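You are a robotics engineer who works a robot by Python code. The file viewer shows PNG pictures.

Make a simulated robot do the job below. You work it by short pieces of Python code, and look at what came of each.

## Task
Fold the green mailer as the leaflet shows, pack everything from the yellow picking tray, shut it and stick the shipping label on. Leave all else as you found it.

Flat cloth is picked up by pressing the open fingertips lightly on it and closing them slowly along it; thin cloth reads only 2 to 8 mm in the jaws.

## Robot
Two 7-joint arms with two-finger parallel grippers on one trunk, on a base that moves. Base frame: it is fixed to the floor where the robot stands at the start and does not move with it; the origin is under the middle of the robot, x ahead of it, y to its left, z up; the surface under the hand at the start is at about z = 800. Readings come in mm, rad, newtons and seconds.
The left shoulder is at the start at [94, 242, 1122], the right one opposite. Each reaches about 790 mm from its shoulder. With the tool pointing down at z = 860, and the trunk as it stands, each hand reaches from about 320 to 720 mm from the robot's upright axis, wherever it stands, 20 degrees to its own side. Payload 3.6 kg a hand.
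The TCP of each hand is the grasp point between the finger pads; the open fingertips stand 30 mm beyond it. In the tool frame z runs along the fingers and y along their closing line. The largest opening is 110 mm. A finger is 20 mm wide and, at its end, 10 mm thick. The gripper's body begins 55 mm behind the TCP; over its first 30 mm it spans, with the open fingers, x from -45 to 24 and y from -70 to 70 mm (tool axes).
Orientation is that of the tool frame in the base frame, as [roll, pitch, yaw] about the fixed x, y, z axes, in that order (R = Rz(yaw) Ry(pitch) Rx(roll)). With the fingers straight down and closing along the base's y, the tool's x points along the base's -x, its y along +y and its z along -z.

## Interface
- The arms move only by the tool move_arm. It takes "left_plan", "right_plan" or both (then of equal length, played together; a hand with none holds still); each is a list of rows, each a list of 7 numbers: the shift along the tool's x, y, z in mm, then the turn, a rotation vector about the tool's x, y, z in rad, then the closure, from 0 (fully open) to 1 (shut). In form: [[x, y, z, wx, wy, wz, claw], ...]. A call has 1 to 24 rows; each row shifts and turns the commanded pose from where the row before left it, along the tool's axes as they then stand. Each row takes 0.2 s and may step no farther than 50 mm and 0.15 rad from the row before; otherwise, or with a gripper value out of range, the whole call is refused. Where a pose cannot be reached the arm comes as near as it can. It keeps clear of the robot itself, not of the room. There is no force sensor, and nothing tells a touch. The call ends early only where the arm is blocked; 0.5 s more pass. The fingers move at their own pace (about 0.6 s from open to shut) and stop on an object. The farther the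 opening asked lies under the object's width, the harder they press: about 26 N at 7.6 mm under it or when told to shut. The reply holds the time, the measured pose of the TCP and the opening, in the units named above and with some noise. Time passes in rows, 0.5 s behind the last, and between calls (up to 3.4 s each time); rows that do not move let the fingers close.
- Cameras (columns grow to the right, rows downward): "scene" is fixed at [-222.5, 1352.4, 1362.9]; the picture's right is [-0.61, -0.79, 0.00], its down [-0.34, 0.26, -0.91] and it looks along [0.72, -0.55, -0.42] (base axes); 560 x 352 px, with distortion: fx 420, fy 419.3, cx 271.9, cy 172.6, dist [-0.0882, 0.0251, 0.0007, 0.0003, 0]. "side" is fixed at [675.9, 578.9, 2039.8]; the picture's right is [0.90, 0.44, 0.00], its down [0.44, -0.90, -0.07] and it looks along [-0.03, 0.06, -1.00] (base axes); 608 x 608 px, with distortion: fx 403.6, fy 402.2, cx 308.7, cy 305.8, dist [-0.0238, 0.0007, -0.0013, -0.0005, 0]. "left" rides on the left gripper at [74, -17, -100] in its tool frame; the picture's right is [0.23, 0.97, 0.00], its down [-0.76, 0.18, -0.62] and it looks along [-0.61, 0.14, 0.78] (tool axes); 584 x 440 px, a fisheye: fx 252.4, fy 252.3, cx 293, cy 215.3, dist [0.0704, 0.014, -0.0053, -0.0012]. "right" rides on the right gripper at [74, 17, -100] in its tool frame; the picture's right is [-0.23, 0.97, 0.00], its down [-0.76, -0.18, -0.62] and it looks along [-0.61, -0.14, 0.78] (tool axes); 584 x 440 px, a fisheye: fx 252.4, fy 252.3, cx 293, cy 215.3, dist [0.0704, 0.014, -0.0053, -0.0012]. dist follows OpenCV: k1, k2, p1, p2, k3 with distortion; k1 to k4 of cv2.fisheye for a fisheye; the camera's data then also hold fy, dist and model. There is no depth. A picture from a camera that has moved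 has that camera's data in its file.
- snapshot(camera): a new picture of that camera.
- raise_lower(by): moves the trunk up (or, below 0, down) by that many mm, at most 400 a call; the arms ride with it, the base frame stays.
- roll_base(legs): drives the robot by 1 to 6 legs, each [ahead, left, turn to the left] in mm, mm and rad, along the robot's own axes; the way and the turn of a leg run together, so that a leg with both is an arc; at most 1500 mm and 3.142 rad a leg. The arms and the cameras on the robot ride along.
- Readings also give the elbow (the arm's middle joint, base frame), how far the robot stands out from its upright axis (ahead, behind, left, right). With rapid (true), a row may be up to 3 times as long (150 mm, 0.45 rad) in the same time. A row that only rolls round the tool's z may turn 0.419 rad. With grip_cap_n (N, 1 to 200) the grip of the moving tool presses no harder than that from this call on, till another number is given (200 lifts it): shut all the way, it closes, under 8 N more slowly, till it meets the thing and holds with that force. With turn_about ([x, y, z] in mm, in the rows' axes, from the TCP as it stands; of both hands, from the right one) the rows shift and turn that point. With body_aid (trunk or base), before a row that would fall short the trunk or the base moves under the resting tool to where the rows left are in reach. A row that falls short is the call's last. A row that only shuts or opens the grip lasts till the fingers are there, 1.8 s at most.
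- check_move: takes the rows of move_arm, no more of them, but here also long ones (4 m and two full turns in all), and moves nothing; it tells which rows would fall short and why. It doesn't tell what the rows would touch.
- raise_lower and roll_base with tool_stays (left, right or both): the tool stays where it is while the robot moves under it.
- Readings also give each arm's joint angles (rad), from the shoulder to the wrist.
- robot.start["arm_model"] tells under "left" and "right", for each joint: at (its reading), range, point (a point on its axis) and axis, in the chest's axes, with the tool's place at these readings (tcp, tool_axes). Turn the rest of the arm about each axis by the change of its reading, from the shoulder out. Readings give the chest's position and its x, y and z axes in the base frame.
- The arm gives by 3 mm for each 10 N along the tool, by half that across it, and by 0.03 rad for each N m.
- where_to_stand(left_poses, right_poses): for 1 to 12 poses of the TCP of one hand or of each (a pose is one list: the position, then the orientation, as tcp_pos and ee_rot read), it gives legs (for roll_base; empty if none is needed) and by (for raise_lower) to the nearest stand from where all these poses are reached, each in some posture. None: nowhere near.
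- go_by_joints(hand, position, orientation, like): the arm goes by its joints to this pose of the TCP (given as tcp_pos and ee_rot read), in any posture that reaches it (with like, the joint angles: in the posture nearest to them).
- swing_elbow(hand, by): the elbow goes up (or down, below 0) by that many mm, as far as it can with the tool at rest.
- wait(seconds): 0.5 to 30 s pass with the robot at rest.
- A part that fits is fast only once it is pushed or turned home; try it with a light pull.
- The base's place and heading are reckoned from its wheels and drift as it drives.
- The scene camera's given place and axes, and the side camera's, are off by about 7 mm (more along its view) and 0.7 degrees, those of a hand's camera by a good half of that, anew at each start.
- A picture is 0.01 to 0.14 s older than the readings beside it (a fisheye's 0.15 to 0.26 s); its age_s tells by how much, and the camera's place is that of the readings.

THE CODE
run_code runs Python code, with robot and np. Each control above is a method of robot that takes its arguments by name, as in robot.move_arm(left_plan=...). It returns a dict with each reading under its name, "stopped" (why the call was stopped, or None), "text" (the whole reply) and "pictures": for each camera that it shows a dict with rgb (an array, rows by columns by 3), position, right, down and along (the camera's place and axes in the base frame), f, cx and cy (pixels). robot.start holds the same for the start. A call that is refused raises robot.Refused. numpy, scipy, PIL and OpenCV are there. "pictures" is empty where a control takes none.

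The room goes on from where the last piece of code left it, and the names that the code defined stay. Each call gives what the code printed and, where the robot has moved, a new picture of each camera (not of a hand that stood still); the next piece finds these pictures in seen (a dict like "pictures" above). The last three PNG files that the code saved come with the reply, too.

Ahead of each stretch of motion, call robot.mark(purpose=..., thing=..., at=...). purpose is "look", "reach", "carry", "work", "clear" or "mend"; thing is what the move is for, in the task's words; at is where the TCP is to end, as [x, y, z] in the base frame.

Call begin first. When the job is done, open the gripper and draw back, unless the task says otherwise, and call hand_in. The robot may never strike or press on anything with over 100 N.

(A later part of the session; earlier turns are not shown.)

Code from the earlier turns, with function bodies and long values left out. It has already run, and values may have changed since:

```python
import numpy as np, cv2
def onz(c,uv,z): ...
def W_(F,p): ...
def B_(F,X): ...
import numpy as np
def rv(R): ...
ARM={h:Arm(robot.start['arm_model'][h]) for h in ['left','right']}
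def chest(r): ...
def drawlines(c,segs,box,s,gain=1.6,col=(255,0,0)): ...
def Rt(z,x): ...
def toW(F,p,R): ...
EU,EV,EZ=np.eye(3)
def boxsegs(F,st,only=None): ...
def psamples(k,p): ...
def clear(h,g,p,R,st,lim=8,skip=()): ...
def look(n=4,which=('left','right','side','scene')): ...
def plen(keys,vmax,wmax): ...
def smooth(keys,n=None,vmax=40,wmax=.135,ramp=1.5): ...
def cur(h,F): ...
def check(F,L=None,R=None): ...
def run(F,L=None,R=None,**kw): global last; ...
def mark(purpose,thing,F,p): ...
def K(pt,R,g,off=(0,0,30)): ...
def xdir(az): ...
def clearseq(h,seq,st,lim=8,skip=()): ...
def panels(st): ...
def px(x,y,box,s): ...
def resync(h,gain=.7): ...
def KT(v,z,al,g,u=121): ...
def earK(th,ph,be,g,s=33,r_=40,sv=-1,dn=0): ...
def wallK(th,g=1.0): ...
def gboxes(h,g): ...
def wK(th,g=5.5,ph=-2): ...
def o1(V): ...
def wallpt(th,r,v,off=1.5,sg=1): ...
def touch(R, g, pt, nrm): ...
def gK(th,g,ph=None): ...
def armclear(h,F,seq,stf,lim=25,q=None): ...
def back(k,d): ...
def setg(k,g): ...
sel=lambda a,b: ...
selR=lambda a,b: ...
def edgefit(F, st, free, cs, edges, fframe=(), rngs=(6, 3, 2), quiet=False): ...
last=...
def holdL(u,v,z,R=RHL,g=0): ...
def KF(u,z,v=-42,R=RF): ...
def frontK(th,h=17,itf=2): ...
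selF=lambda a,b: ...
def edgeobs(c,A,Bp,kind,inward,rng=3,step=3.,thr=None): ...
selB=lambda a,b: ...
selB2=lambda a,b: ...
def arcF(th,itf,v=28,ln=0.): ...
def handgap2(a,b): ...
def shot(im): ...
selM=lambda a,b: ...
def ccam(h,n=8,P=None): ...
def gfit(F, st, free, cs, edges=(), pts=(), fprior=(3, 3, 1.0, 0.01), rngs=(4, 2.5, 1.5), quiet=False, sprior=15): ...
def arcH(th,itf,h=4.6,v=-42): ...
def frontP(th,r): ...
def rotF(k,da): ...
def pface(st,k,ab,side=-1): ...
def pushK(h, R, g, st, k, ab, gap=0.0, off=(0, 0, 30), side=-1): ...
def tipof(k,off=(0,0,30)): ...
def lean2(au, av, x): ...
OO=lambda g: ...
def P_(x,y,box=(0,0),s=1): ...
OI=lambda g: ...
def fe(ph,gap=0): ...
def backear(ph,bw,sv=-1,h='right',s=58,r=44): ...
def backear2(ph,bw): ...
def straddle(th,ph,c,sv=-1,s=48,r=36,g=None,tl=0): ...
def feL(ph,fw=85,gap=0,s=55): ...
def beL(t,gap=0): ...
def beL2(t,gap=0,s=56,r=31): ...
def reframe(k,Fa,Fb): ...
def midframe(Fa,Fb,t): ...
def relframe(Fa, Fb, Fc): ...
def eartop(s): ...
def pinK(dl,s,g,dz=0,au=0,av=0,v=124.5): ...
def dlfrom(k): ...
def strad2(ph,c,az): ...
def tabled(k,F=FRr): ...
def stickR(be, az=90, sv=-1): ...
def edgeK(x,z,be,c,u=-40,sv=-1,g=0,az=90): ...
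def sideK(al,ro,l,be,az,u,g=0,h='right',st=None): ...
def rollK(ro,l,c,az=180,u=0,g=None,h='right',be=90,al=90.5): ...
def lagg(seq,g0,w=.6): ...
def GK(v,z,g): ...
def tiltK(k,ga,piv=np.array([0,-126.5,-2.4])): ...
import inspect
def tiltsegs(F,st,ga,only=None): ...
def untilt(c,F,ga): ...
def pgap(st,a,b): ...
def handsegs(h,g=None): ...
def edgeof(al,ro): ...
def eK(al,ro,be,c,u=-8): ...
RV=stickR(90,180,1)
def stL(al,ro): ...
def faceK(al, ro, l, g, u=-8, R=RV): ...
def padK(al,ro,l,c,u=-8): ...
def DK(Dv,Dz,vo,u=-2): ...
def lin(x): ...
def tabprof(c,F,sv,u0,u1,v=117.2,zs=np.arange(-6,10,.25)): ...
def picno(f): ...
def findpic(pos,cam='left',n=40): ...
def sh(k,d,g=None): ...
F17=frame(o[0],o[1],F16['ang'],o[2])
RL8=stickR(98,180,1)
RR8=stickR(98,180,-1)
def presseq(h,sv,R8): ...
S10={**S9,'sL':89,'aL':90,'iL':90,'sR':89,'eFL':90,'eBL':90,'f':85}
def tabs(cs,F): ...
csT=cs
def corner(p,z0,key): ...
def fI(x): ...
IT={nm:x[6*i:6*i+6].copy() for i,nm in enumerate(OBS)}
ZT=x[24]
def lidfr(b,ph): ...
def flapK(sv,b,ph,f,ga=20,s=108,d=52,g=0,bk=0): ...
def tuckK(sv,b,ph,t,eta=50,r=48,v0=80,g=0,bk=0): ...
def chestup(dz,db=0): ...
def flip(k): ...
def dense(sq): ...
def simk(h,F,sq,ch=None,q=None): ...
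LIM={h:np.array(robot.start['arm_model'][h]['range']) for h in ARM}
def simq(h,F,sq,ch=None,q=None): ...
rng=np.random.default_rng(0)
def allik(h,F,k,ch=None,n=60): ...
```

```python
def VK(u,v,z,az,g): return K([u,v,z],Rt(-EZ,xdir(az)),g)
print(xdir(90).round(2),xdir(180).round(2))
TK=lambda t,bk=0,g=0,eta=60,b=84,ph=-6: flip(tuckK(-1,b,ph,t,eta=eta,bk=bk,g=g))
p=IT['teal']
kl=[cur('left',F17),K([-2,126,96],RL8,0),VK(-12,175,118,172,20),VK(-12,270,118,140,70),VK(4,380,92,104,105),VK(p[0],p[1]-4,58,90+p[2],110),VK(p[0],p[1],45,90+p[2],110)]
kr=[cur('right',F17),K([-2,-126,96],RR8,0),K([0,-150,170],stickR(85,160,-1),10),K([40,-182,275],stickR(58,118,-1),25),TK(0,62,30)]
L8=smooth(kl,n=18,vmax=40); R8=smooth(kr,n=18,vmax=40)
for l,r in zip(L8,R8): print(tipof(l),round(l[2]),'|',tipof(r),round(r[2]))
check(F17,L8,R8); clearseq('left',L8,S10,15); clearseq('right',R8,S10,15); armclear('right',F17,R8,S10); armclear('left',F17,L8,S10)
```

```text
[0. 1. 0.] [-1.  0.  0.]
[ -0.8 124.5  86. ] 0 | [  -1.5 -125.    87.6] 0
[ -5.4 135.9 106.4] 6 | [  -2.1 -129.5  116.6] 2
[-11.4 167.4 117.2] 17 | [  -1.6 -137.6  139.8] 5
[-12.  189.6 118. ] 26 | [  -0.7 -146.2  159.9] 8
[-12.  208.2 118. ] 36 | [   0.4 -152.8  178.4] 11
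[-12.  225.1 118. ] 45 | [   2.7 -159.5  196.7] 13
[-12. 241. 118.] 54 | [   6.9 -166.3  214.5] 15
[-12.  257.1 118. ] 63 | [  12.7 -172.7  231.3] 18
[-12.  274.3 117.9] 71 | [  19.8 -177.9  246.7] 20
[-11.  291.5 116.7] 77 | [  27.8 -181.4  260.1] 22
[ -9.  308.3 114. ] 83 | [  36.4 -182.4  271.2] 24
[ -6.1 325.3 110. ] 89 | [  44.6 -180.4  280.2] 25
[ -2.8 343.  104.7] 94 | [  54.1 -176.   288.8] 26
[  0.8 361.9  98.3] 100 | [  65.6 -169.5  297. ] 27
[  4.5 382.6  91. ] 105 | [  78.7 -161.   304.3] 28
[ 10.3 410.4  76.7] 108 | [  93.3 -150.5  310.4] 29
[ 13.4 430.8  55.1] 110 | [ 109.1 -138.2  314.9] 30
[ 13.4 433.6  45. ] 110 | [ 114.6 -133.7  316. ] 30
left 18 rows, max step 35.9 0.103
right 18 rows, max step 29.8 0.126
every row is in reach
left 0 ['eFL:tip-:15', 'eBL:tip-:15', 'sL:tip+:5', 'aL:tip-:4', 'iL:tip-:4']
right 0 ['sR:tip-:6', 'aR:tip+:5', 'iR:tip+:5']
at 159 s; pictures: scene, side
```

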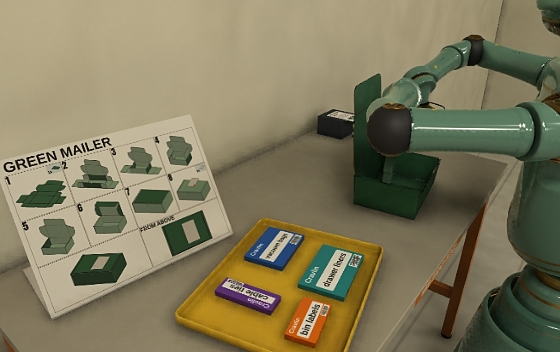

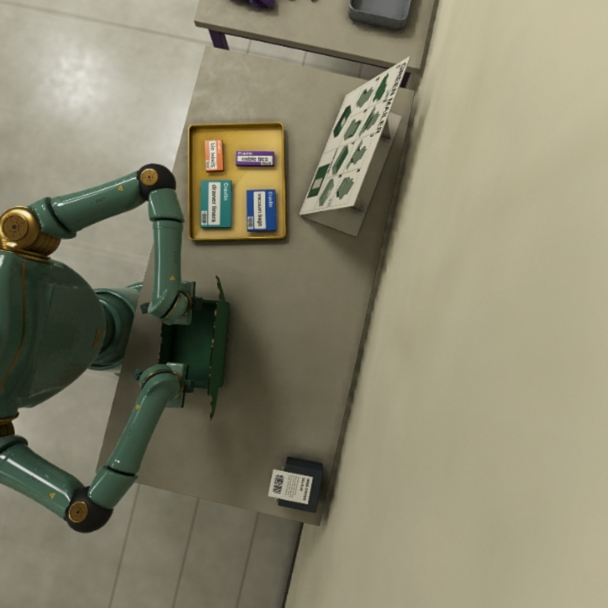

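```python
def setgs(seq,f): return [(k[0],k[1],float(f(i,k[2]))) for i,k in enumerate(seq)]
L8=setgs(L8,lambda i,g: 0 if i<2 else (110 if i>=13 else g)); R8=setgs(R8,lambda i,g: 0 if i<3 else min(30,10*(i-2)))
mark('reach','drawer liners',F17,L8[-1][0])
run(F17,L8,R8)
cs=look(3)
def itsegs(F,p,z0):
    c=lambda k: W_(F,corner(p,z0,k)); T=['--t','-+t','++t','+-t']
    return [(c(T[i]),c(T[(i+1)%4])) for i in range(4)]+[(c(k),c(k[:2]+'b')) for k in T]
segs=sum([itsegs(F17,p,ZT) for p in IT.values()],[])
shot(drawlines(cs['left'],segs,(0,0,584,300),3,gain=1.1))
shot(drawlines(cs['right'],boxsegs(F17,S10,['lid','t','fR','fL','f','aL','aR']),(100,0,500,300),3.5,gain=1.8))
```

```text
left tip [ 14.  433.8  44.8] err [ 0.4  0.3 -0.2] [-0.2 -0.3  0.4] gap 109.9 q [ 1.31  1.52 -1.25  1.88  2.02 -1.71 -0.48] elb [-258.  540.  309.]
right tip [ 112.6 -133.8  315.9] err [-1.9 -0.1 -0.2] [0.1 0.1 0.2] gap 29.5 q [ 1.78  0.57 -1.2   1.19 -1.29  1.69 -1.46] elb [-131. -423.  330.]
t 163.7 chest [32.7, 275.0, 1125.3]
at 164 s; pictures: scene, right, left, side, p207.png, p208.png
```

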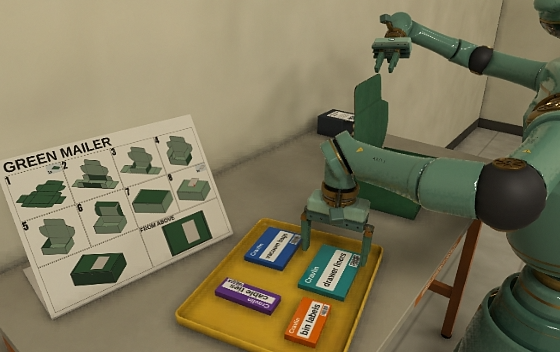

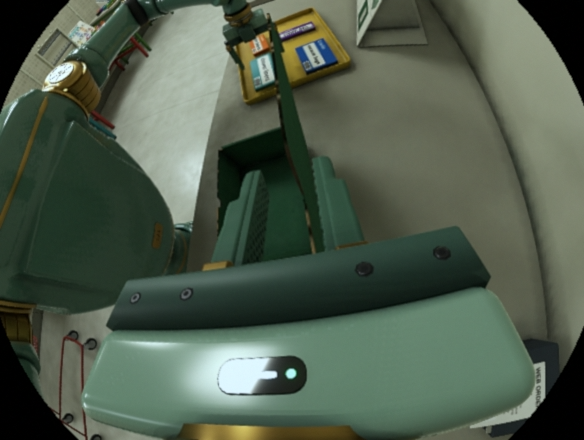

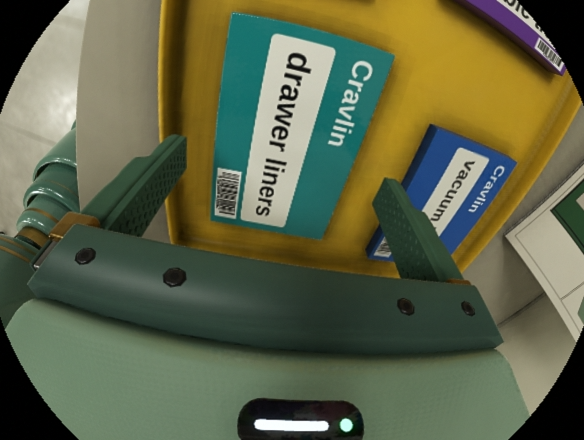

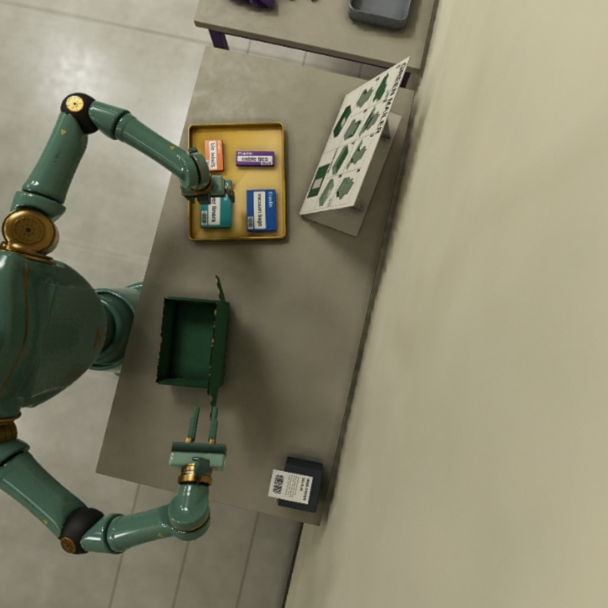

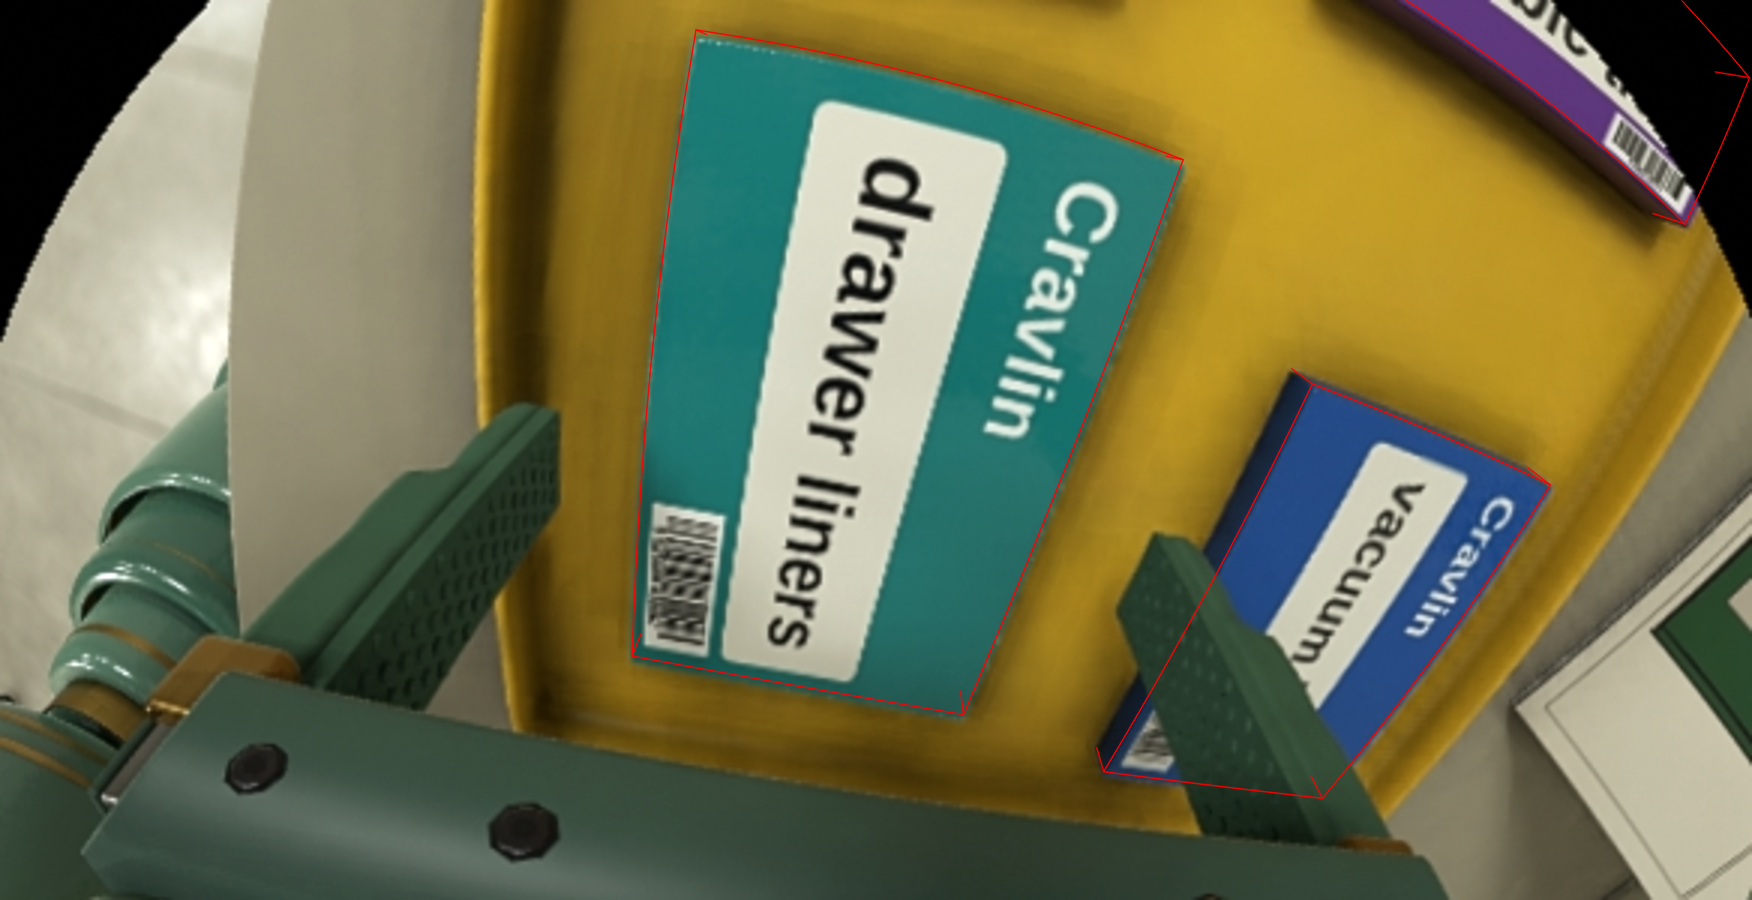

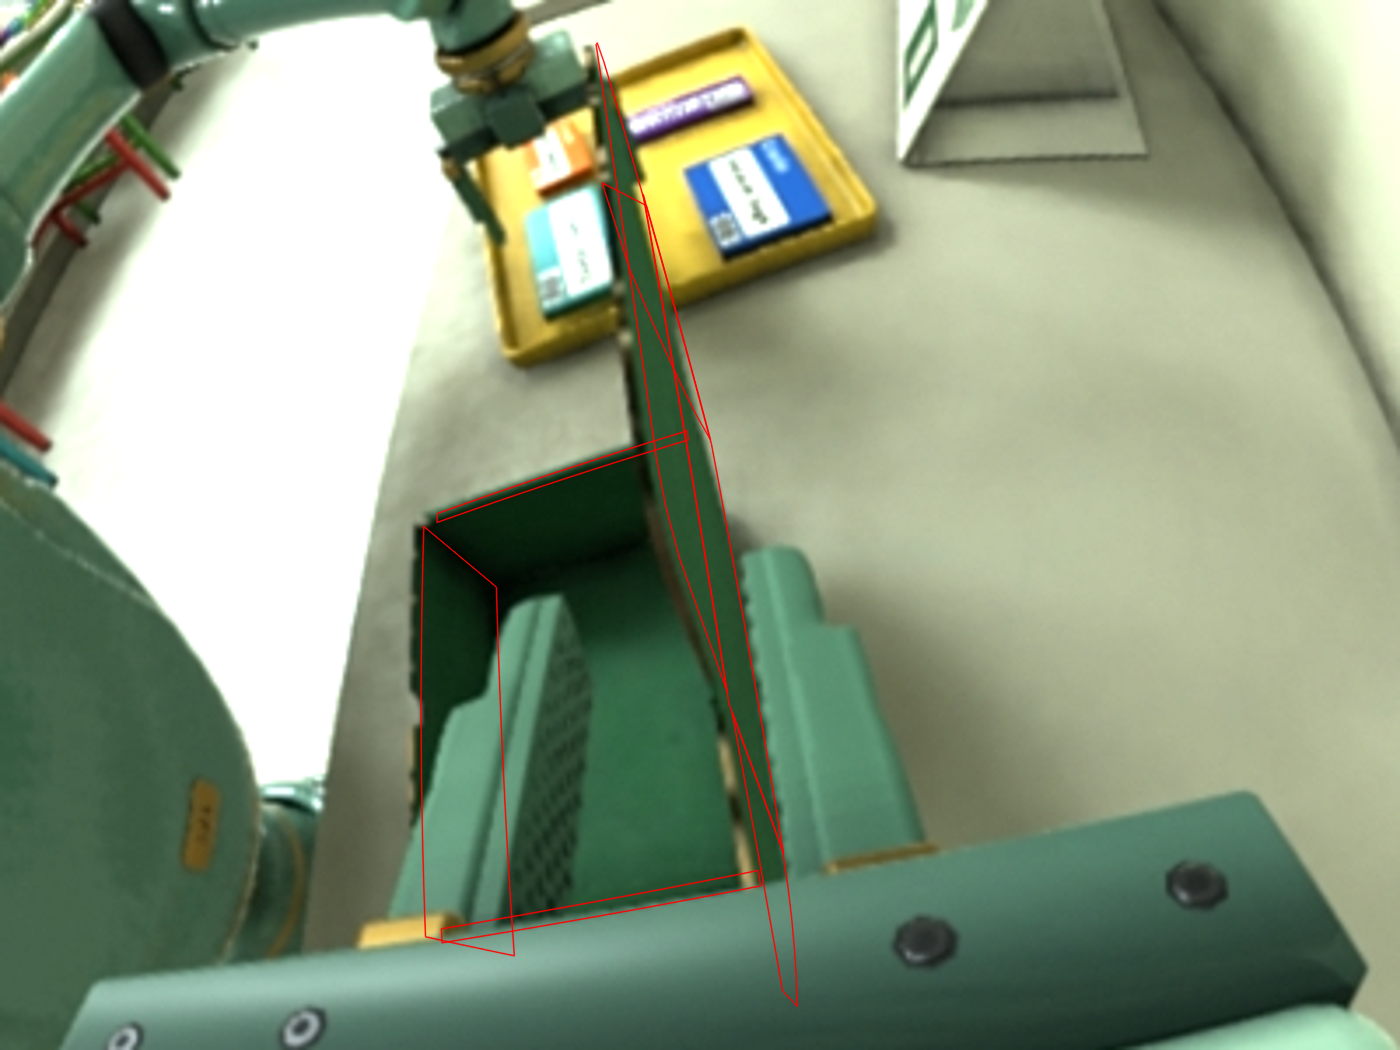

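```python
def carrykeys(nm,zg,dst,az1,g):
    p=IT[nm]; az0=(180 if nm=='purple' else 90)+p[2]; u,v=p[:2]; U,V,Z=dst; A=lambda f: az0+(az1-az0)*f
    return [VK(u,v,zg,az0,g),VK(u,v-2,32,az0,g),VK(u*.8-2,v-.2*(v-200)-15,88,A(.2),g),VK(min(u,60)*.3-10,275,112,A(.6),g),VK(-10,150,113,A(.9),g),VK(-8,min(V+45,75),110,az1,g),VK(U*.4-4,V+7,80,az1,g),VK(U,V,Z+22,az1,g),VK(U,V,Z,az1,g)]
def itemclear(nm,seq,zg,st,lim=12):
    p=IT[nm]; hx,hy=(p[4]/2,p[3]/2) if nm!='purple' else (p[3]/2,p[4]/2); c=np.array([0,0,30+zg-ZT-p[5]/2]); e=np.array([hx,hy,p[5]/2])
    for i,(P,R,g) in enumerate(seq):
        o=[]
        for k,pn in panels(st).items():
            if k=='base': continue
            q=np.abs((psamples(k,pn)-P)@R-c)-e; d=(np.linalg.norm(np.maximum(q,0),axis=1)+np.minimum(q.max(1),0)).min()-1.2
            if d<lim: o.append(f'{k}:{d:.0f}')
        if o: print(nm,i,o)
S10={**S10,'f':84.5,'b':84.5}
zg=2.3; p=IT['teal']; az0=90+p[2]
Ld=[VK(p[0],p[1],z,az0,110) for z in (28,12,4,zg)]+[VK(p[0],p[1],zg,az0,88)]
Lc=smooth(carrykeys('teal',zg,(5,0,3.0),90,88),vmax=44,ramp=2.5)
for l in Lc: print(tipof(l))
check(F17,Ld+Lc); clearseq('left',Lc,S10,12); itemclear('teal',Lc,zg,S10); print(min(min(handgap2(l,cur('right',F17)).values()) for l in Lc))
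```

```text
[ 13.4 433.4  11.3]
[ 13.4 431.   35.1]
[ 11.6 405.   68.2]
[  8.2 367.3  90. ]
[  1.6 328.4 103.5]
[ -5.  286.5 111.4]
[ -7.5 245.2 112.4]
[ -9.1 203.2 112.8]
[-10.  161.1 113. ]
[ -9.8 118.4 112.8]
[ -9.   75.3 111.6]
[ -7.4  36.3 107.8]
[-1.7  6.5 78.1]
[ 4.5  0.4 36.8]
[ 5.   0.  11.4]
[5. 0. 3.]
left 21 rows, max step 43.7 0.015
every row is in reach
left 14 ['base:tip+:11']
left 15 ['base:tip+:3']
104
at 164 s; pictures: scene, side
```

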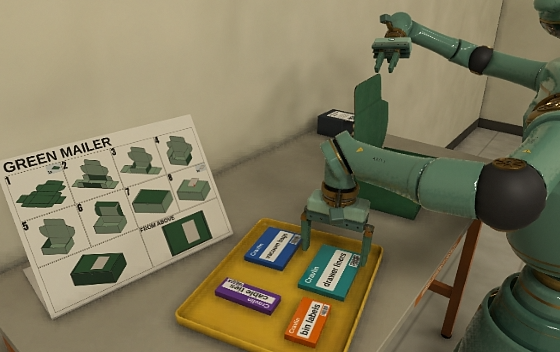

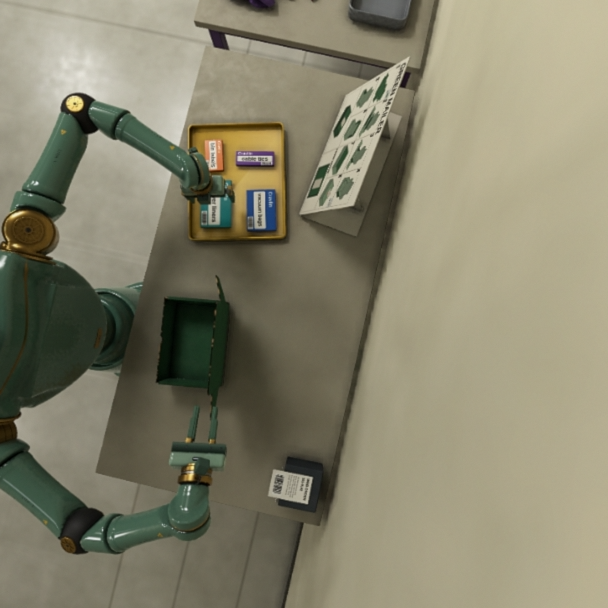

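```python
mark('reach','drawer liners',F17,Ld[-1][0]); run(F17,Ld)
g=last['left_finger_gap']
if 89.5<g<97:
    mark('carry','drawer liners',F17,Lc[-1][0]); run(F17,Lc)
cs=look(3)
shot(drawlines(cs['left'],boxsegs(F17,S10,['base','f','aL','aR','iR']),(0,0,584,300),3,gain=2))
```

```text
left tip [ 13.4 433.    3.6] err [-0.1 -0.4  1.3] [-0.2 -0.2  0.2] gap 93.4 q [ 1.23  1.49 -1.29  1.84  1.92 -1.57 -0.54] elb [-251.  537.  298.]
right tip [ 112.3 -134.2  316.3] err [-2.2 -0.5  0.2] [0.1 0.1 0.2] gap 29.5 q [ 1.78  0.57 -1.2   1.19 -1.29  1.7  -1.46] elb [-131. -423.  328.]
t 165.8 chest [32.6, 274.8, 1125.3]
left tip [ 5.7 -0.4  3.2] err [ 0.6 -0.3  0.2] [-0.2 -0.1  0.3] gap 93.4 q [ 1.41  0.36 -1.45  1.79  1.88 -1.99  0.6 ] elb [-42. 288. 217.]
right tip [ 113.1 -132.9  314.7] err [-1.4  0.8 -1.4] [0.1 0.1 0.2] gap 29.5 q [ 1.78  0.57 -1.2   1.19 -1.29  1.69 -1.46] elb [-132. -423.  333.]
t 169.6 chest [32.8, 272.4, 1126.7]
at 170 s; pictures: scene, left, side, p209.png
```

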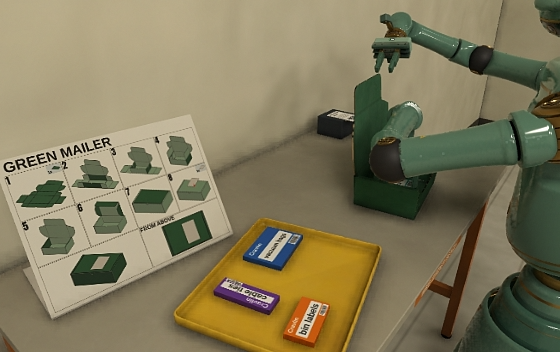

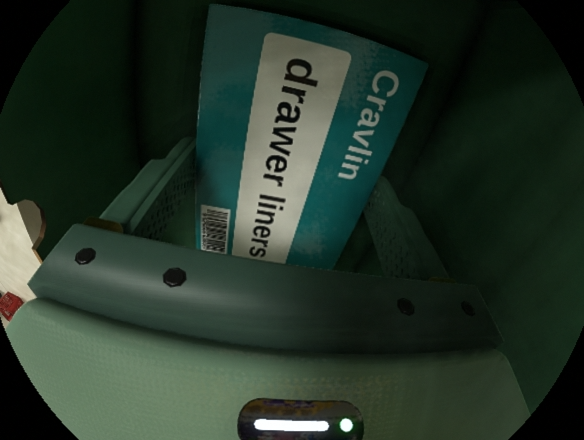

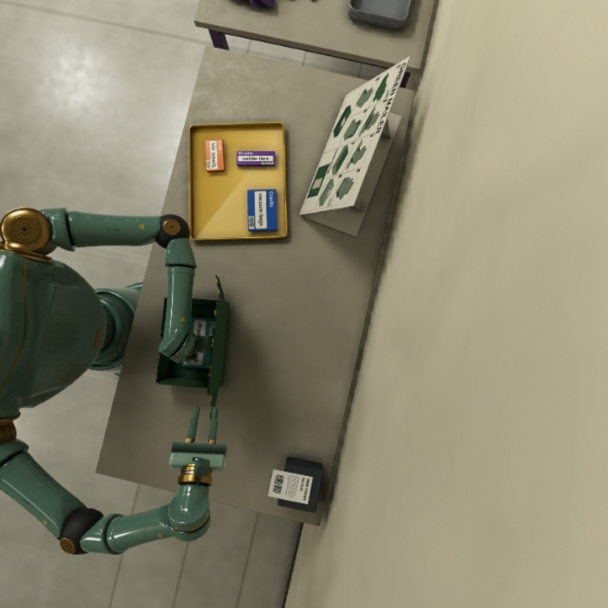

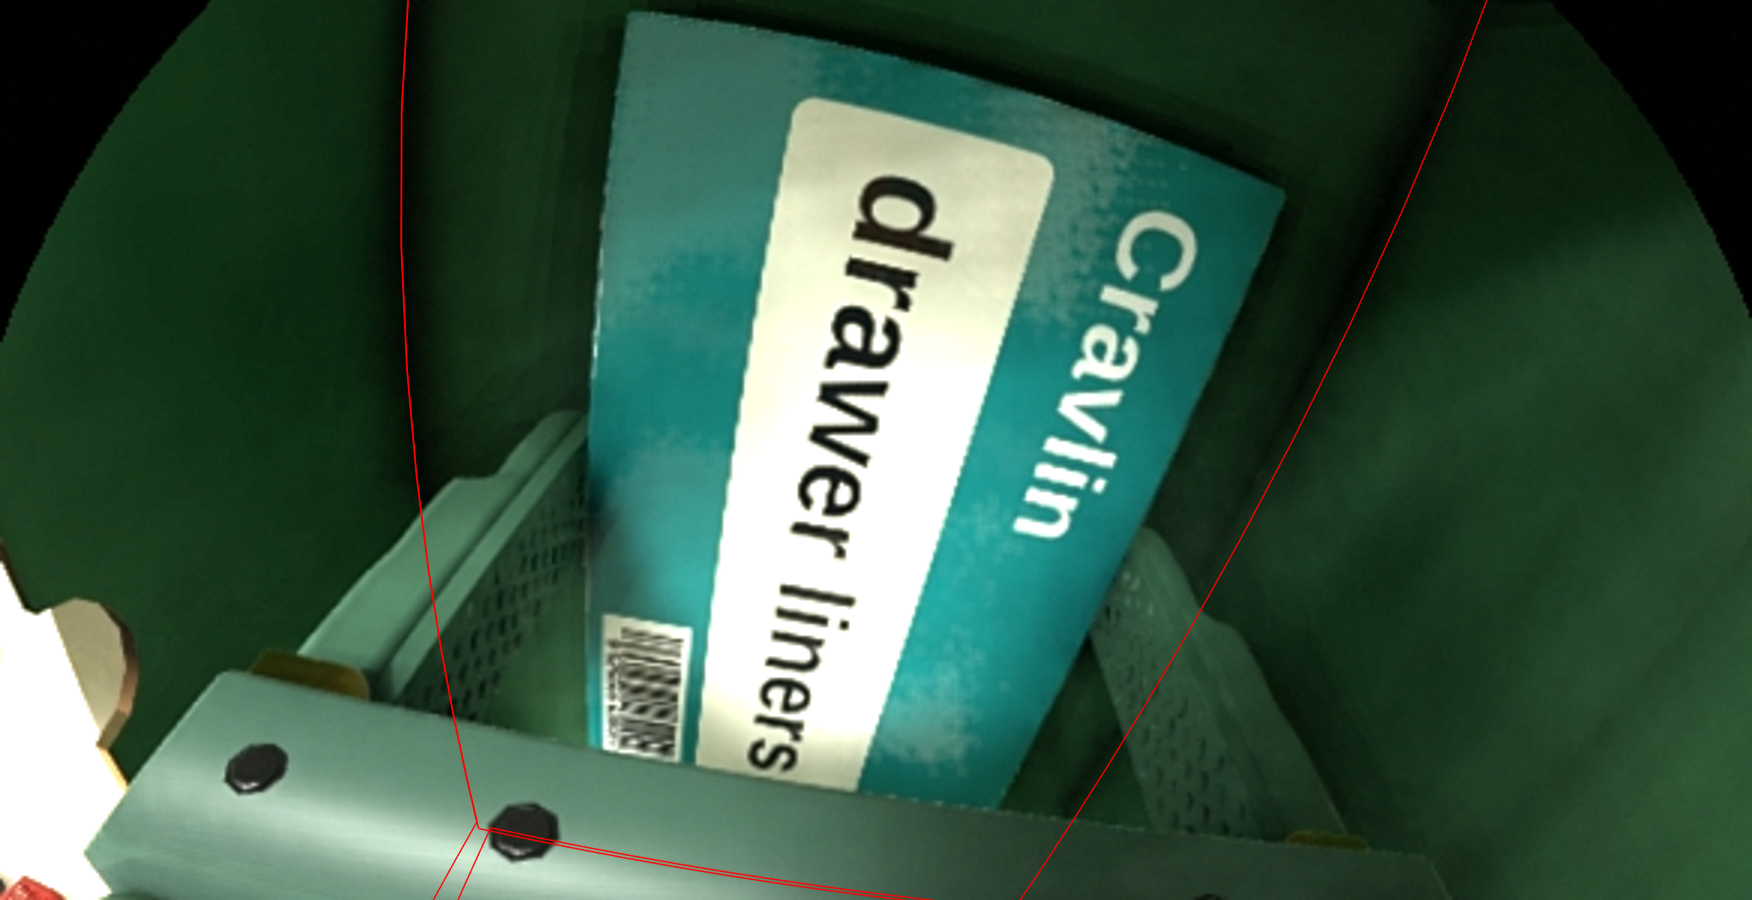

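```python
def regshift(a,b,box):
    A=np.float32(a['rgb'][box[1]:box[3],box[0]:box[2]]).mean(2); B=np.float32(b['rgb'][box[1]:box[3],box[0]:box[2]]).mean(2)
    M=np.eye(2,3,dtype=np.float32); cc,M=cv2.findTransformECC(A,B,M,cv2.MOTION_TRANSLATION,(3,100,1e-6),None,1); return M[:,2].round(2)
for nm,bx in [('orange',(201,135,228,174)),('purple',(232,147,279,170)),('blue',(243,186,280,235)),('leaflet',(310,120,390,200))]: print(nm,regshift(csT['side'],cs['side'],bx))
bx=(0,0,584,300)
qs=[P_(628,12,bx,3),P_(1286,189,bx,3)]
for z in (8,10,12,14):
    P=np.array([B_(F17,onz(cs['left'],q,801.5+z)).ravel() for q in qs]); print(z,P.round(1),np.linalg.norm(P[0]-P[1]).round(1))
shot(np.hstack([drawlines(csT['scene'],[],(290,235,390,352),8,gain=1.2),drawlines(cs['scene'],[],(290,235,390,352),8,gain=1.2)]))
```

```text
orange [0.72 0.02]
purple [ 0.76 -0.14]
blue [ 0.98 -0.22]
leaflet [-0.02  0.03]
8 [[-42.2  72.9   8. ]
 [ 54.4  73.5   8. ]] 96.6
10 [[-41.6  72.8  10. ]
 [ 53.4  73.3  10. ]] 94.9
12 [[-40.9  72.6  12. ]
 [ 52.3  73.2  12. ]] 93.3
14 [[-40.3  72.5  14. ]
 [ 51.3  73.   14. ]] 91.6
at 170 s; pictures: p210.png
```

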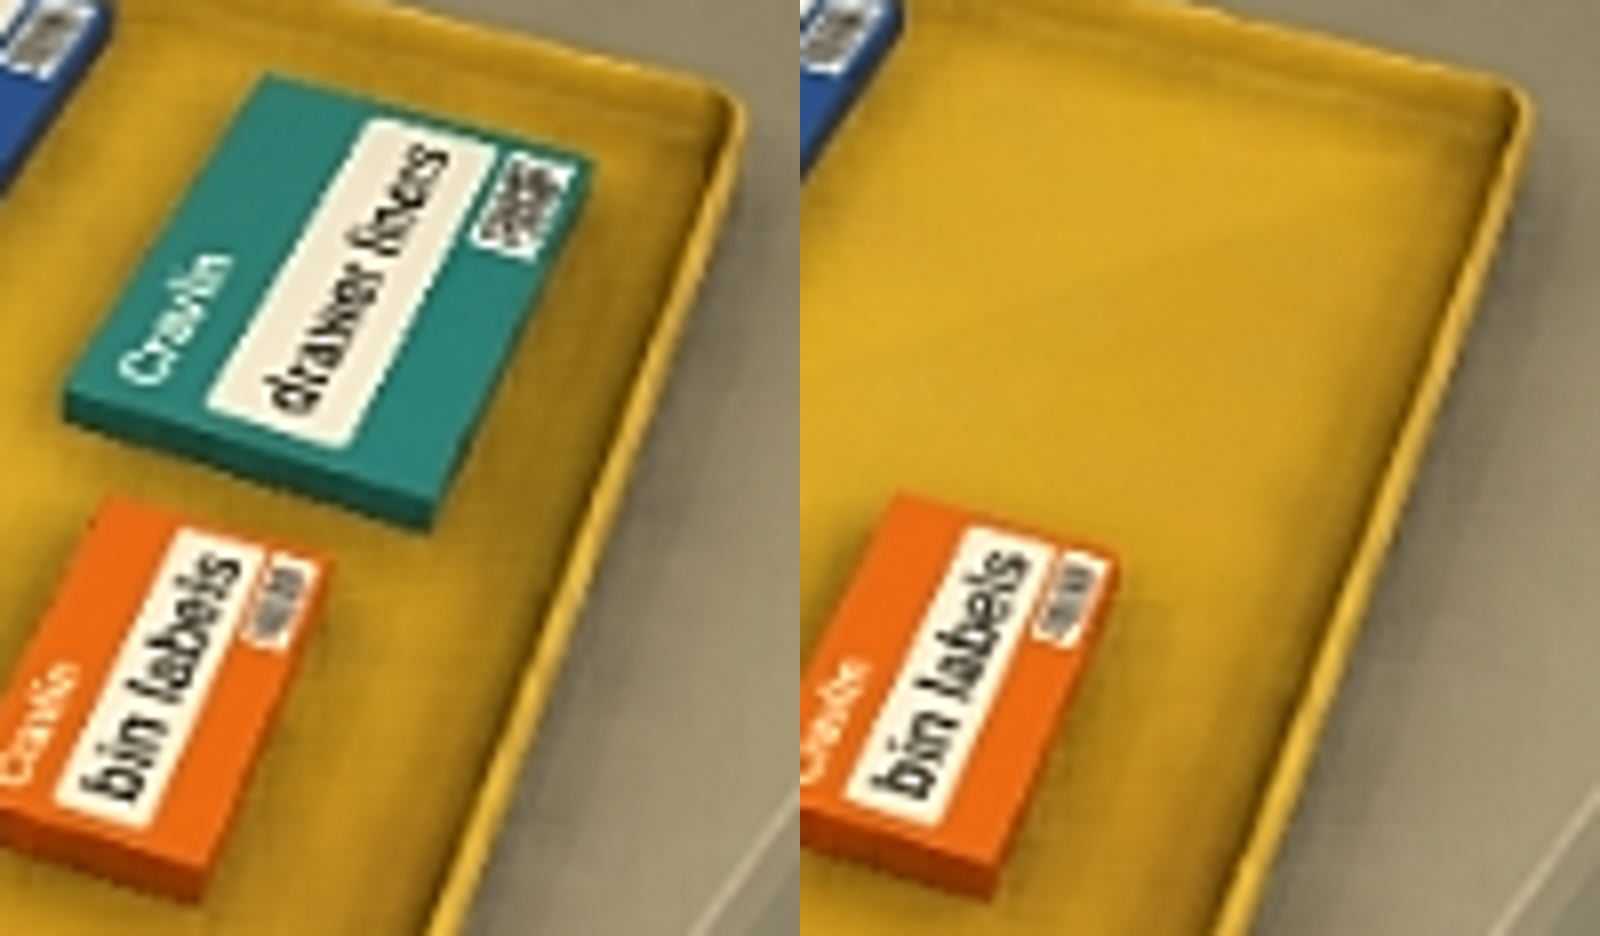

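```python
IT['blue'][:2]+=[2.9,.8]; IT['purple'][:2]+=[2.3,.6]; IT['orange'][:2]+=[2.1,.2]; ZT=1.5
def reachkeys(c,nm,zg,g0,g1):
    p=IT[nm]; az1=(180 if nm=='purple' else 90)+p[2]; u,v=p[:2]; U,V,Z=tipof(c); az0=np.degrees(np.arctan2(c[1][1,0],c[1][0,0]))%360; A=lambda f: az0+(az1-az0)*f
    return [c,VK(U,V,Z+25,az0,g0),VK(U*.4-4,V+12,82,az0,g0),VK(-8,min(V+55,85),106,az0,g0),VK(-10,165,110,A(.1),g0),VK(min(u,60)*.3-8,265,105,A(.4),g1),VK(u*.75,v-.25*(v-200)-15,72,A(.85),g1),VK(u,v-2,30,az1,g1),VK(u,v,zg,az1,g1)]
def plan_item(nm,zrel,gopen,zg,gapp,ggrip,dst,az1):
    c=cur('left',F17); U,V,Z=tipof(c); c1=sh(c,(0,0,zrel-Z))
    A=[c1,sh(c1,(0,0,0),gopen)]
    B=smooth(reachkeys(A[-1],nm,zg,gopen,gapp),vmax=46,ramp=2.5); B=setgs(B,lambda i,g: gopen if i<6 else gapp); B+=[sh(B[-1],(0,0,0),ggrip)]
    C=smooth(carrykeys(nm,zg,dst,az1,ggrip),vmax=45,ramp=2.5)
    for l in B: print(tipof(l),end=' ')
    print(); check(F17,A+B); check(F17,C); clearseq('left',B,S10,10,skip=('base',)); clearseq('left',C,S10,10,skip=('base',)); itemclear(nm,C,zg,S10); print('hands',min(min(handgap2(l,cur('right',F17)).values()) for l in C))
    return A,B,C
A,B,C=plan_item('blue',1.0,104,4.3,101,83,(5,0,12.3),90)
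```

```text
[ 5. -0. 10.] [ 4.6  0.5 36.9] [-1.7 11.1 80.2] [ -7.5  47.4 104.6] [ -9.1  90.4 108.3] [ -9.9 135.7 109.7] [ -9.4 180.7 109.8] [ -1.8 226.9 108. ] [ 10.7 266.7 104.8] [ 37.8 296.   98.4] [ 78.  321.   87.8] [114.2 347.4  74.7] [140.4 385.1  59.1] [158.4 419.6  36.4] [159.2 423.9  14.3] [159.2 424.2   4.3] [159.2 424.2   4.3] 
left 19 rows, max step 48.5 0.015
every row is in reach
left 17 rows, max step 451.2 0.107
every row is in reach
hands 105
at 170 s; pictures: scene, side
```

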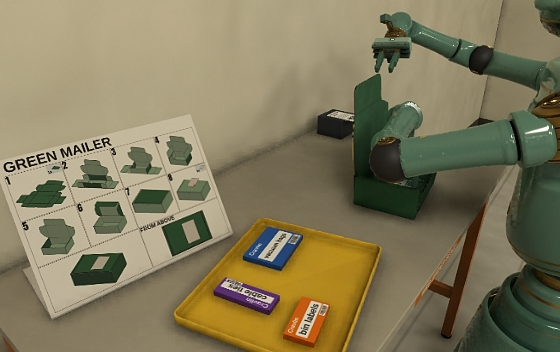

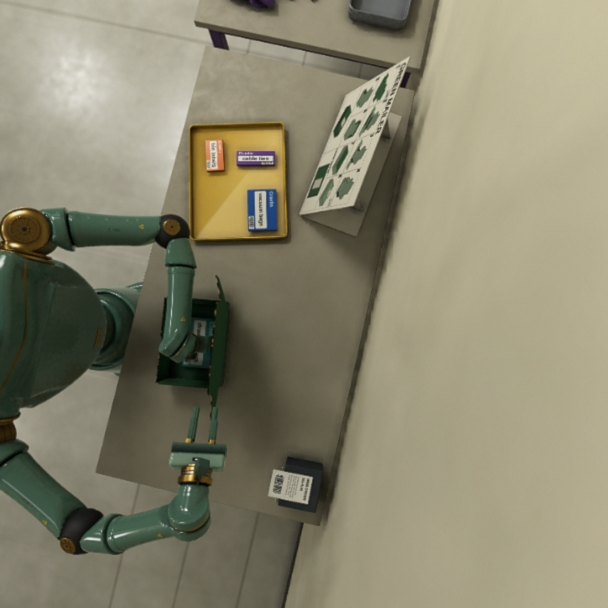

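```python
def do_item(A,B,C,prev,nm,wlo,whi):
    mark('clear',prev,F17,A[-1][0])
    if run(F17,A): return
    mark('reach',nm,F17,B[-1][0])
    if run(F17,B): return
    g=last['left_finger_gap']
    if wlo<g<whi: mark('carry',nm,F17,C[-1][0]); run(F17,C)
    else: print('GAP',g)
C=smooth(carrykeys('blue',4.3,(5,0,11.8),90,83),vmax=45,ramp=2.5)
do_item(A,B,C,'drawer liners','vacuum bags',85,92)
cs=look(3)
for nm,bx in [('orange',(201,135,228,174)),('purple',(232,147,279,170))]: print(nm,regshift(csT['side'],cs['side'],bx))
```

```text
left tip [ 6.3 -0.9  1.5] err [ 1.2 -0.9  0.5] [-0.1 -0.1  0.3] gap 103.3 q [ 1.4   0.36 -1.45  1.78  1.88 -1.99  0.59] elb [-41. 284. 213.]
right tip [ 112.9 -132.8  314.8] err [-1.6  0.9 -1.3] [0.1 0.1 0.2] gap 29.5 q [ 1.78  0.57 -1.2   1.19 -1.29  1.69 -1.46] elb [-132. -423.  333.]
t 170.3 chest [32.6, 272.4, 1126.8]
left tip [160.5 424.5   4. ] err [ 1.4  0.3 -0.3] [ 0.2  0.1 -0.1] gap 88.4 q [ 1.29  0.99 -1.08  1.15  1.89 -1.86 -0.65] elb [-128.  457.  245.]
right tip [ 113.1 -132.6  314.7] err [-1.4  1.1 -1.3] [0.1 0.1 0.1] gap 29.5 q [ 1.78  0.57 -1.2   1.19 -1.29  1.7  -1.46] elb [-131. -424.  332.]
t 174.9 chest [32.9, 272.7, 1126.2]
left tip [ 6.4 -2.2 15. ] err [ 1.4 -2.1  3.2] [-0.2  0.   0.1] gap 88.4 q [ 1.42  0.36 -1.42  1.79  1.92 -2.03  0.61] elb [-40. 282. 217.]
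right tip [ 112.6 -133.   315. ] err [-1.9  0.7 -1. ] [0.1 0.1 0.3] gap 29.5 q [ 1.78  0.57 -1.2   1.19 -1.29  1.69 -1.46] elb [-129. -422.  333.]
t 178.7 chest [32.3, 272.2, 1126.9]
orange [0.73 0.  ]
purple [ 0.79 -0.15]
at 179 s; pictures: scene, left, side
```

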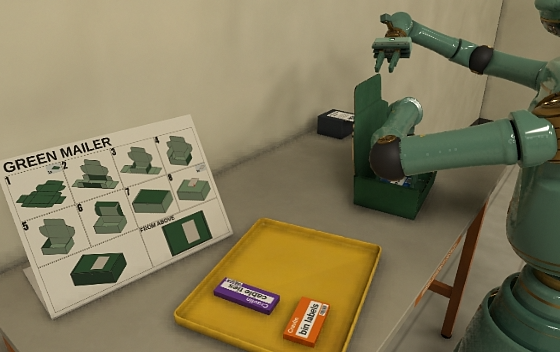

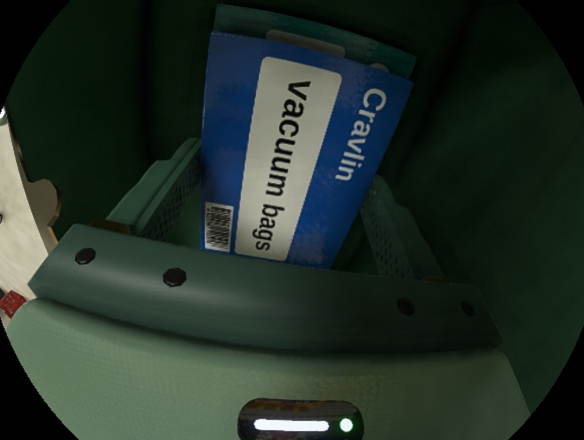

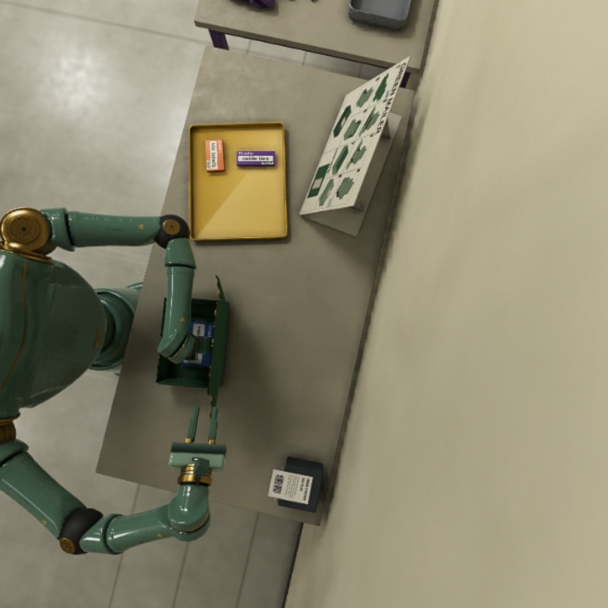

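```python
ZT=.5
A,B,C=plan_item('orange',14.6,100,4.3,72,47.5,(5,45,26.2),90)
for l in C: print(tipof(l),end=' ')
```

```text
[ 5.  -0.  23.5] [ 4.3  0.9 50. ] [-3.4 17.3 88.2] [ -8.1  58.6 106.3] [ -9.3 101.6 108.8] [ -9.9 146.5 109.9] [-10.  190.7 109.5] [ -9.7 234.6 107.2] [ -9.3 278.4 104. ] [ -8.2 322.3  99.5] [ -6.6 366.1  93.4] [ -5.  409.6  85.9] [ -3.9 452.6  77.2] [ -3.9 497.   67.3] [ -4.5 548.6  54.4] [ -5.  582.9  35.3] [ -5.  586.9  14.3] [ -5.  587.2   4.3] [ -5.  587.2   4.3] 
left 21 rows, max step 53.2 0.018
every row is in reach
left 17 rows, max step 587.0 0.138
every row is in reach
hands 139
[ -5.  586.9  14.1] [ -5.  583.5  37.7] [ -5.3 551.5  66.6] [ -5.9 504.   85.7] [ -6.7 462.3  94.3] [ -8.  418.9 101.1] [ -9.6 374.  106.4] [-10.8 328.6 110. ] [-11.5 283.6 111.8] [-11.3 239.2 112.5] [-10.8 194.7 112.8] [-10.  150.2 113. ] [ -9.1 103.  112. ] [ -6.6  65.2 103.6] [ 3.1 46.5 61.6] [ 5.  45.  35.2] [ 5.  45.  26.2]
at 179 s; pictures: scene, side
```

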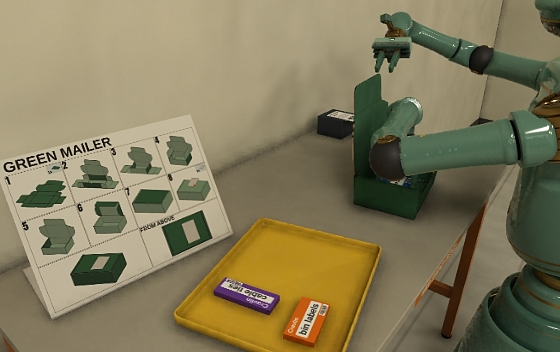

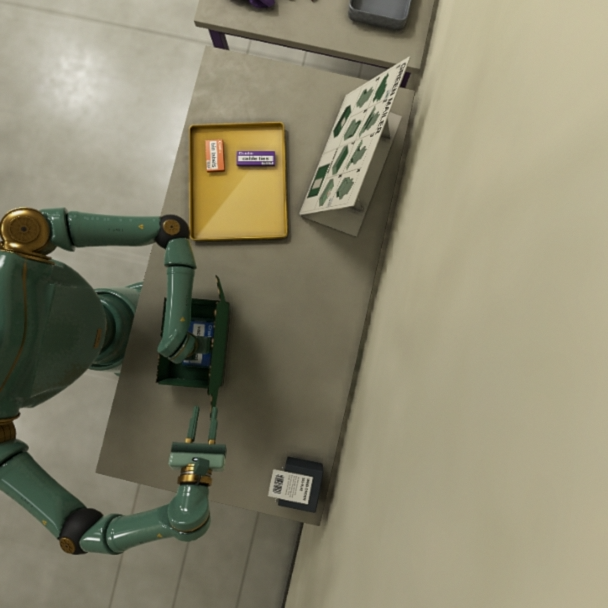

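```python
def maxstep(c,seq):
    s=[c]+list(seq); return max(np.linalg.norm(b[0]-a[0]) for a,b in zip(s[:-1],s[1:])), max(np.linalg.norm(rv(b[1]@a[1].T)) for a,b in zip(s[:-1],s[1:]))
def fit_rows(keys,ramp=2.5,lim=48.5,wl=.145):
    n=int(plen(keys,48,.145)[-1]+ramp)
    while True:
        s=smooth(keys,n=n,vmax=46,wmax=.14,ramp=ramp); a,b=maxstep(keys[0],s)
        if a<lim and b<wl: return s
        n+=1
B=fit_rows(reachkeys(A[-1],'orange',4.3,100,72)); B=setgs(B,lambda i,g: 100 if i<6 else max(72,100-7*(i-5))); B+=[sh(B[-1],(0,0,0),47.5)]
C=fit_rows(carrykeys('orange',4.3,(5,45,26.2),90,47.5))
ok=all(not clear('left',k[2],k[0],k[1],S10,8,('base',)) for k in B+C); print(len(B),len(C),maxstep(A[-1],B),maxstep(B[-1],C),ok); itemclear('orange',C,4.3,S10,8)
if ok: do_item(A,B,C,'vacuum bags','bin labels',49.5,56.5)
cs=look(3)
print(regshift(csT['side'],cs['side'],(232,147,279,170)))
```

```text
21 18 (np.float64(46.19970338126013), np.float64(0.016167221013308853)) (np.float64(48.437573625344356), np.float64(0.013823460706295759)) True
left tip [ 5.5 -1.5 15.6] err [ 0.5 -1.4  1. ] [-0.2  0.1  0.1] gap 100.5 q [ 1.42  0.36 -1.42  1.79  1.93 -2.03  0.62] elb [-40. 287. 220.]
right tip [ 113.  -132.7  314.8] err [-1.5  0.9 -1.3] [0.2 0.1 0.2] gap 29.5 q [ 1.78  0.57 -1.2   1.19 -1.29  1.69 -1.46] elb [-132. -425.  331.]
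t 179.4 chest [32.7, 272.4, 1126.8]
left tip [ -6.  587.4   4.1] err [-1.1  0.5 -0.2] [-0.4 -0.2 -0.1] gap 53.3 q [ 1.15  1.6  -1.29  1.44  2.06 -1.46 -1.07] elb [-277.  543.  319.]
right tip [ 113.  -132.5  314.7] err [-1.5  1.1 -1.3] [0.  0.1 0.1] gap 29.5 q [ 1.78  0.57 -1.2   1.19 -1.29  1.69 -1.46] elb [-133. -422.  332.]
t 184.6 chest [31.5, 273.0, 1128.2]
left tip [ 4.  44.5 27.1] err [-1.1 -0.4  0.9] [-0.3 -0.1  0.2] gap 53.3 q [ 1.39  0.5  -1.35  1.92  1.97 -2.1   0.63] elb [-53. 330. 218.]
right tip [ 112.6 -132.9  315.2] err [-1.9  0.7 -0.9] [0.2 0.1 0.2] gap 29.5 q [ 1.78  0.57 -1.2   1.19 -1.29  1.7  -1.46] elb [-130. -425.  331.]
t 188.5 chest [31.7, 273.0, 1126.5]
[ 0.79 -0.15]
at 189 s; pictures: scene, left, side
```

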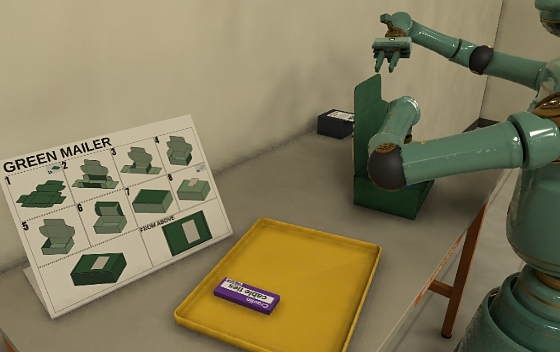

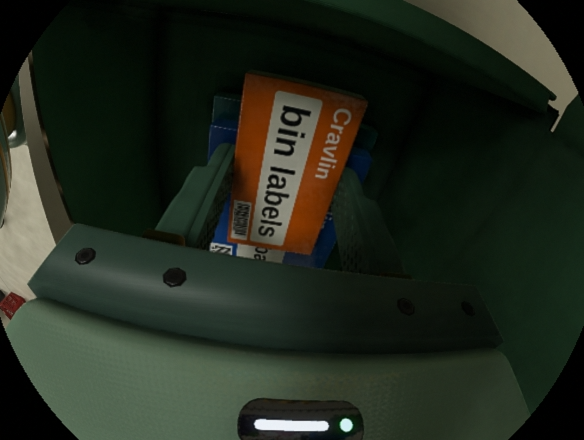

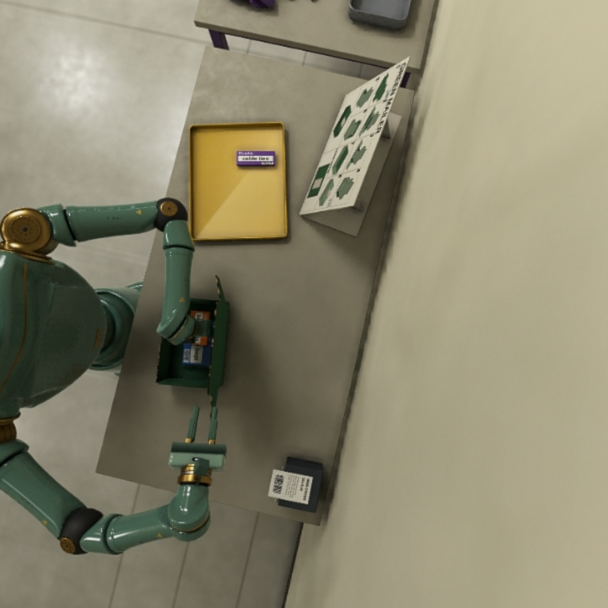

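```python
c=cur('left',F17); c1=sh(c,(0,0,.3)); A=[sh(c1,(0,0,0),70)]
p=IT['purple']; az=180+p[2]
kb=[A[-1],VK(5,45,50,90,70),VK(0,54,86,90,70),VK(-8,100,107,93,70),VK(-10,175,110,103,70),VK(8,275,106,124,70),VK(80,460,78,165,62),VK(p[0]-3,p[1]-10,42,az-1,62),VK(p[0],p[1],20,az,62),VK(p[0],p[1],4.3,az,62)]
B=fit_rows(kb); B=setgs(B,lambda i,g: 70 if i<8 else 62); B+=[sh(B[-1],(0,0,0),37.5)]
kc=[B[-1],VK(p[0],p[1]-2,30,az,37.5),VK(95,500,80,183,37.5),VK(15,290,108,181,37.5),VK(-8,150,112,180,37.5),VK(-8,30,108,180,37.5),VK(-1,-32,80,180,37.5),VK(6,-46,46,180,37.5),VK(6,-46,26.6,180,37.5)]
C=fit_rows(kc)
print(len(B),len(C),maxstep(A[-1],B),maxstep(B[-1],C)); check(F17,A+B); check(F17,[B[-1]]+C[:23])
clearseq('left',B,S10,12,skip=('base',)); clearseq('left',C,S10,12,skip=('base',)); itemclear('purple',C,4.3,S10,12); print(min(min(handgap2(l,cur('right',F17)).values()) for l in C))
for l in B+C: print(tipof(l),end=' ')
```

```text
20 21 (np.float64(46.37540049165129), np.float64(0.13070679305071725)) (np.float64(47.04533093710493), np.float64(0.0061585955833812185))
left 21 rows, max step 46.4 0.131
every row is in reach
left 22 rows, max step 556.4 1.639
every row is in reach
68
[ 5.  45.  35.2] [ 4.3 46.  61.4] [-2.8 64.5 95.2] [ -8.4 107.8 107.6] [ -9.8 151.7 109.7] [ -9.3 191.9 109.9] [ -3.6 227.9 108.7] [  4.9 262.4 106.8] [ 14.  296.8 104.4] [ 25.6 330.2 100.8] [ 39.1 363.   96.2] [ 53.7 396.1  90.5] [ 68.4 430.2  84. ] [ 82.2 466.1  76.8] [ 97.4 508.8  68.6] [111.9 551.2  57. ] [121.7 581.3  38.3] [123.8 588.2  13.1] [123.8 588.2   4.3] [123.8 588.2   4.3] [123.8 587.9  13.2] [123.6 584.9  34.3] [115.2 558.4  58.4] [100.9 516.9  75.3] [ 87.7 480.4  84.5] [ 72.8 444.5  91.6] [ 56.9 407.7  97.4] [ 41.1 370.3 102. ] [ 27.  332.4 105.4] [ 16.  294.2 107.8] [  7.1 255.5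 109.5] [ -1.2 216.  110.9] [ -6.8 176.3 111.8] [ -8.  136.5 111.9] [ -8.   95.9 111.2] [ -8.   55.8 109.6] [ -7.6  16.7 105.9] [ -3.1 -22.1  88.7] [  4.5 -43.8  58.6] [  6.  -46.   34.8] [  6.  -46.   26.6]
at 189 s; pictures: scene, side
```

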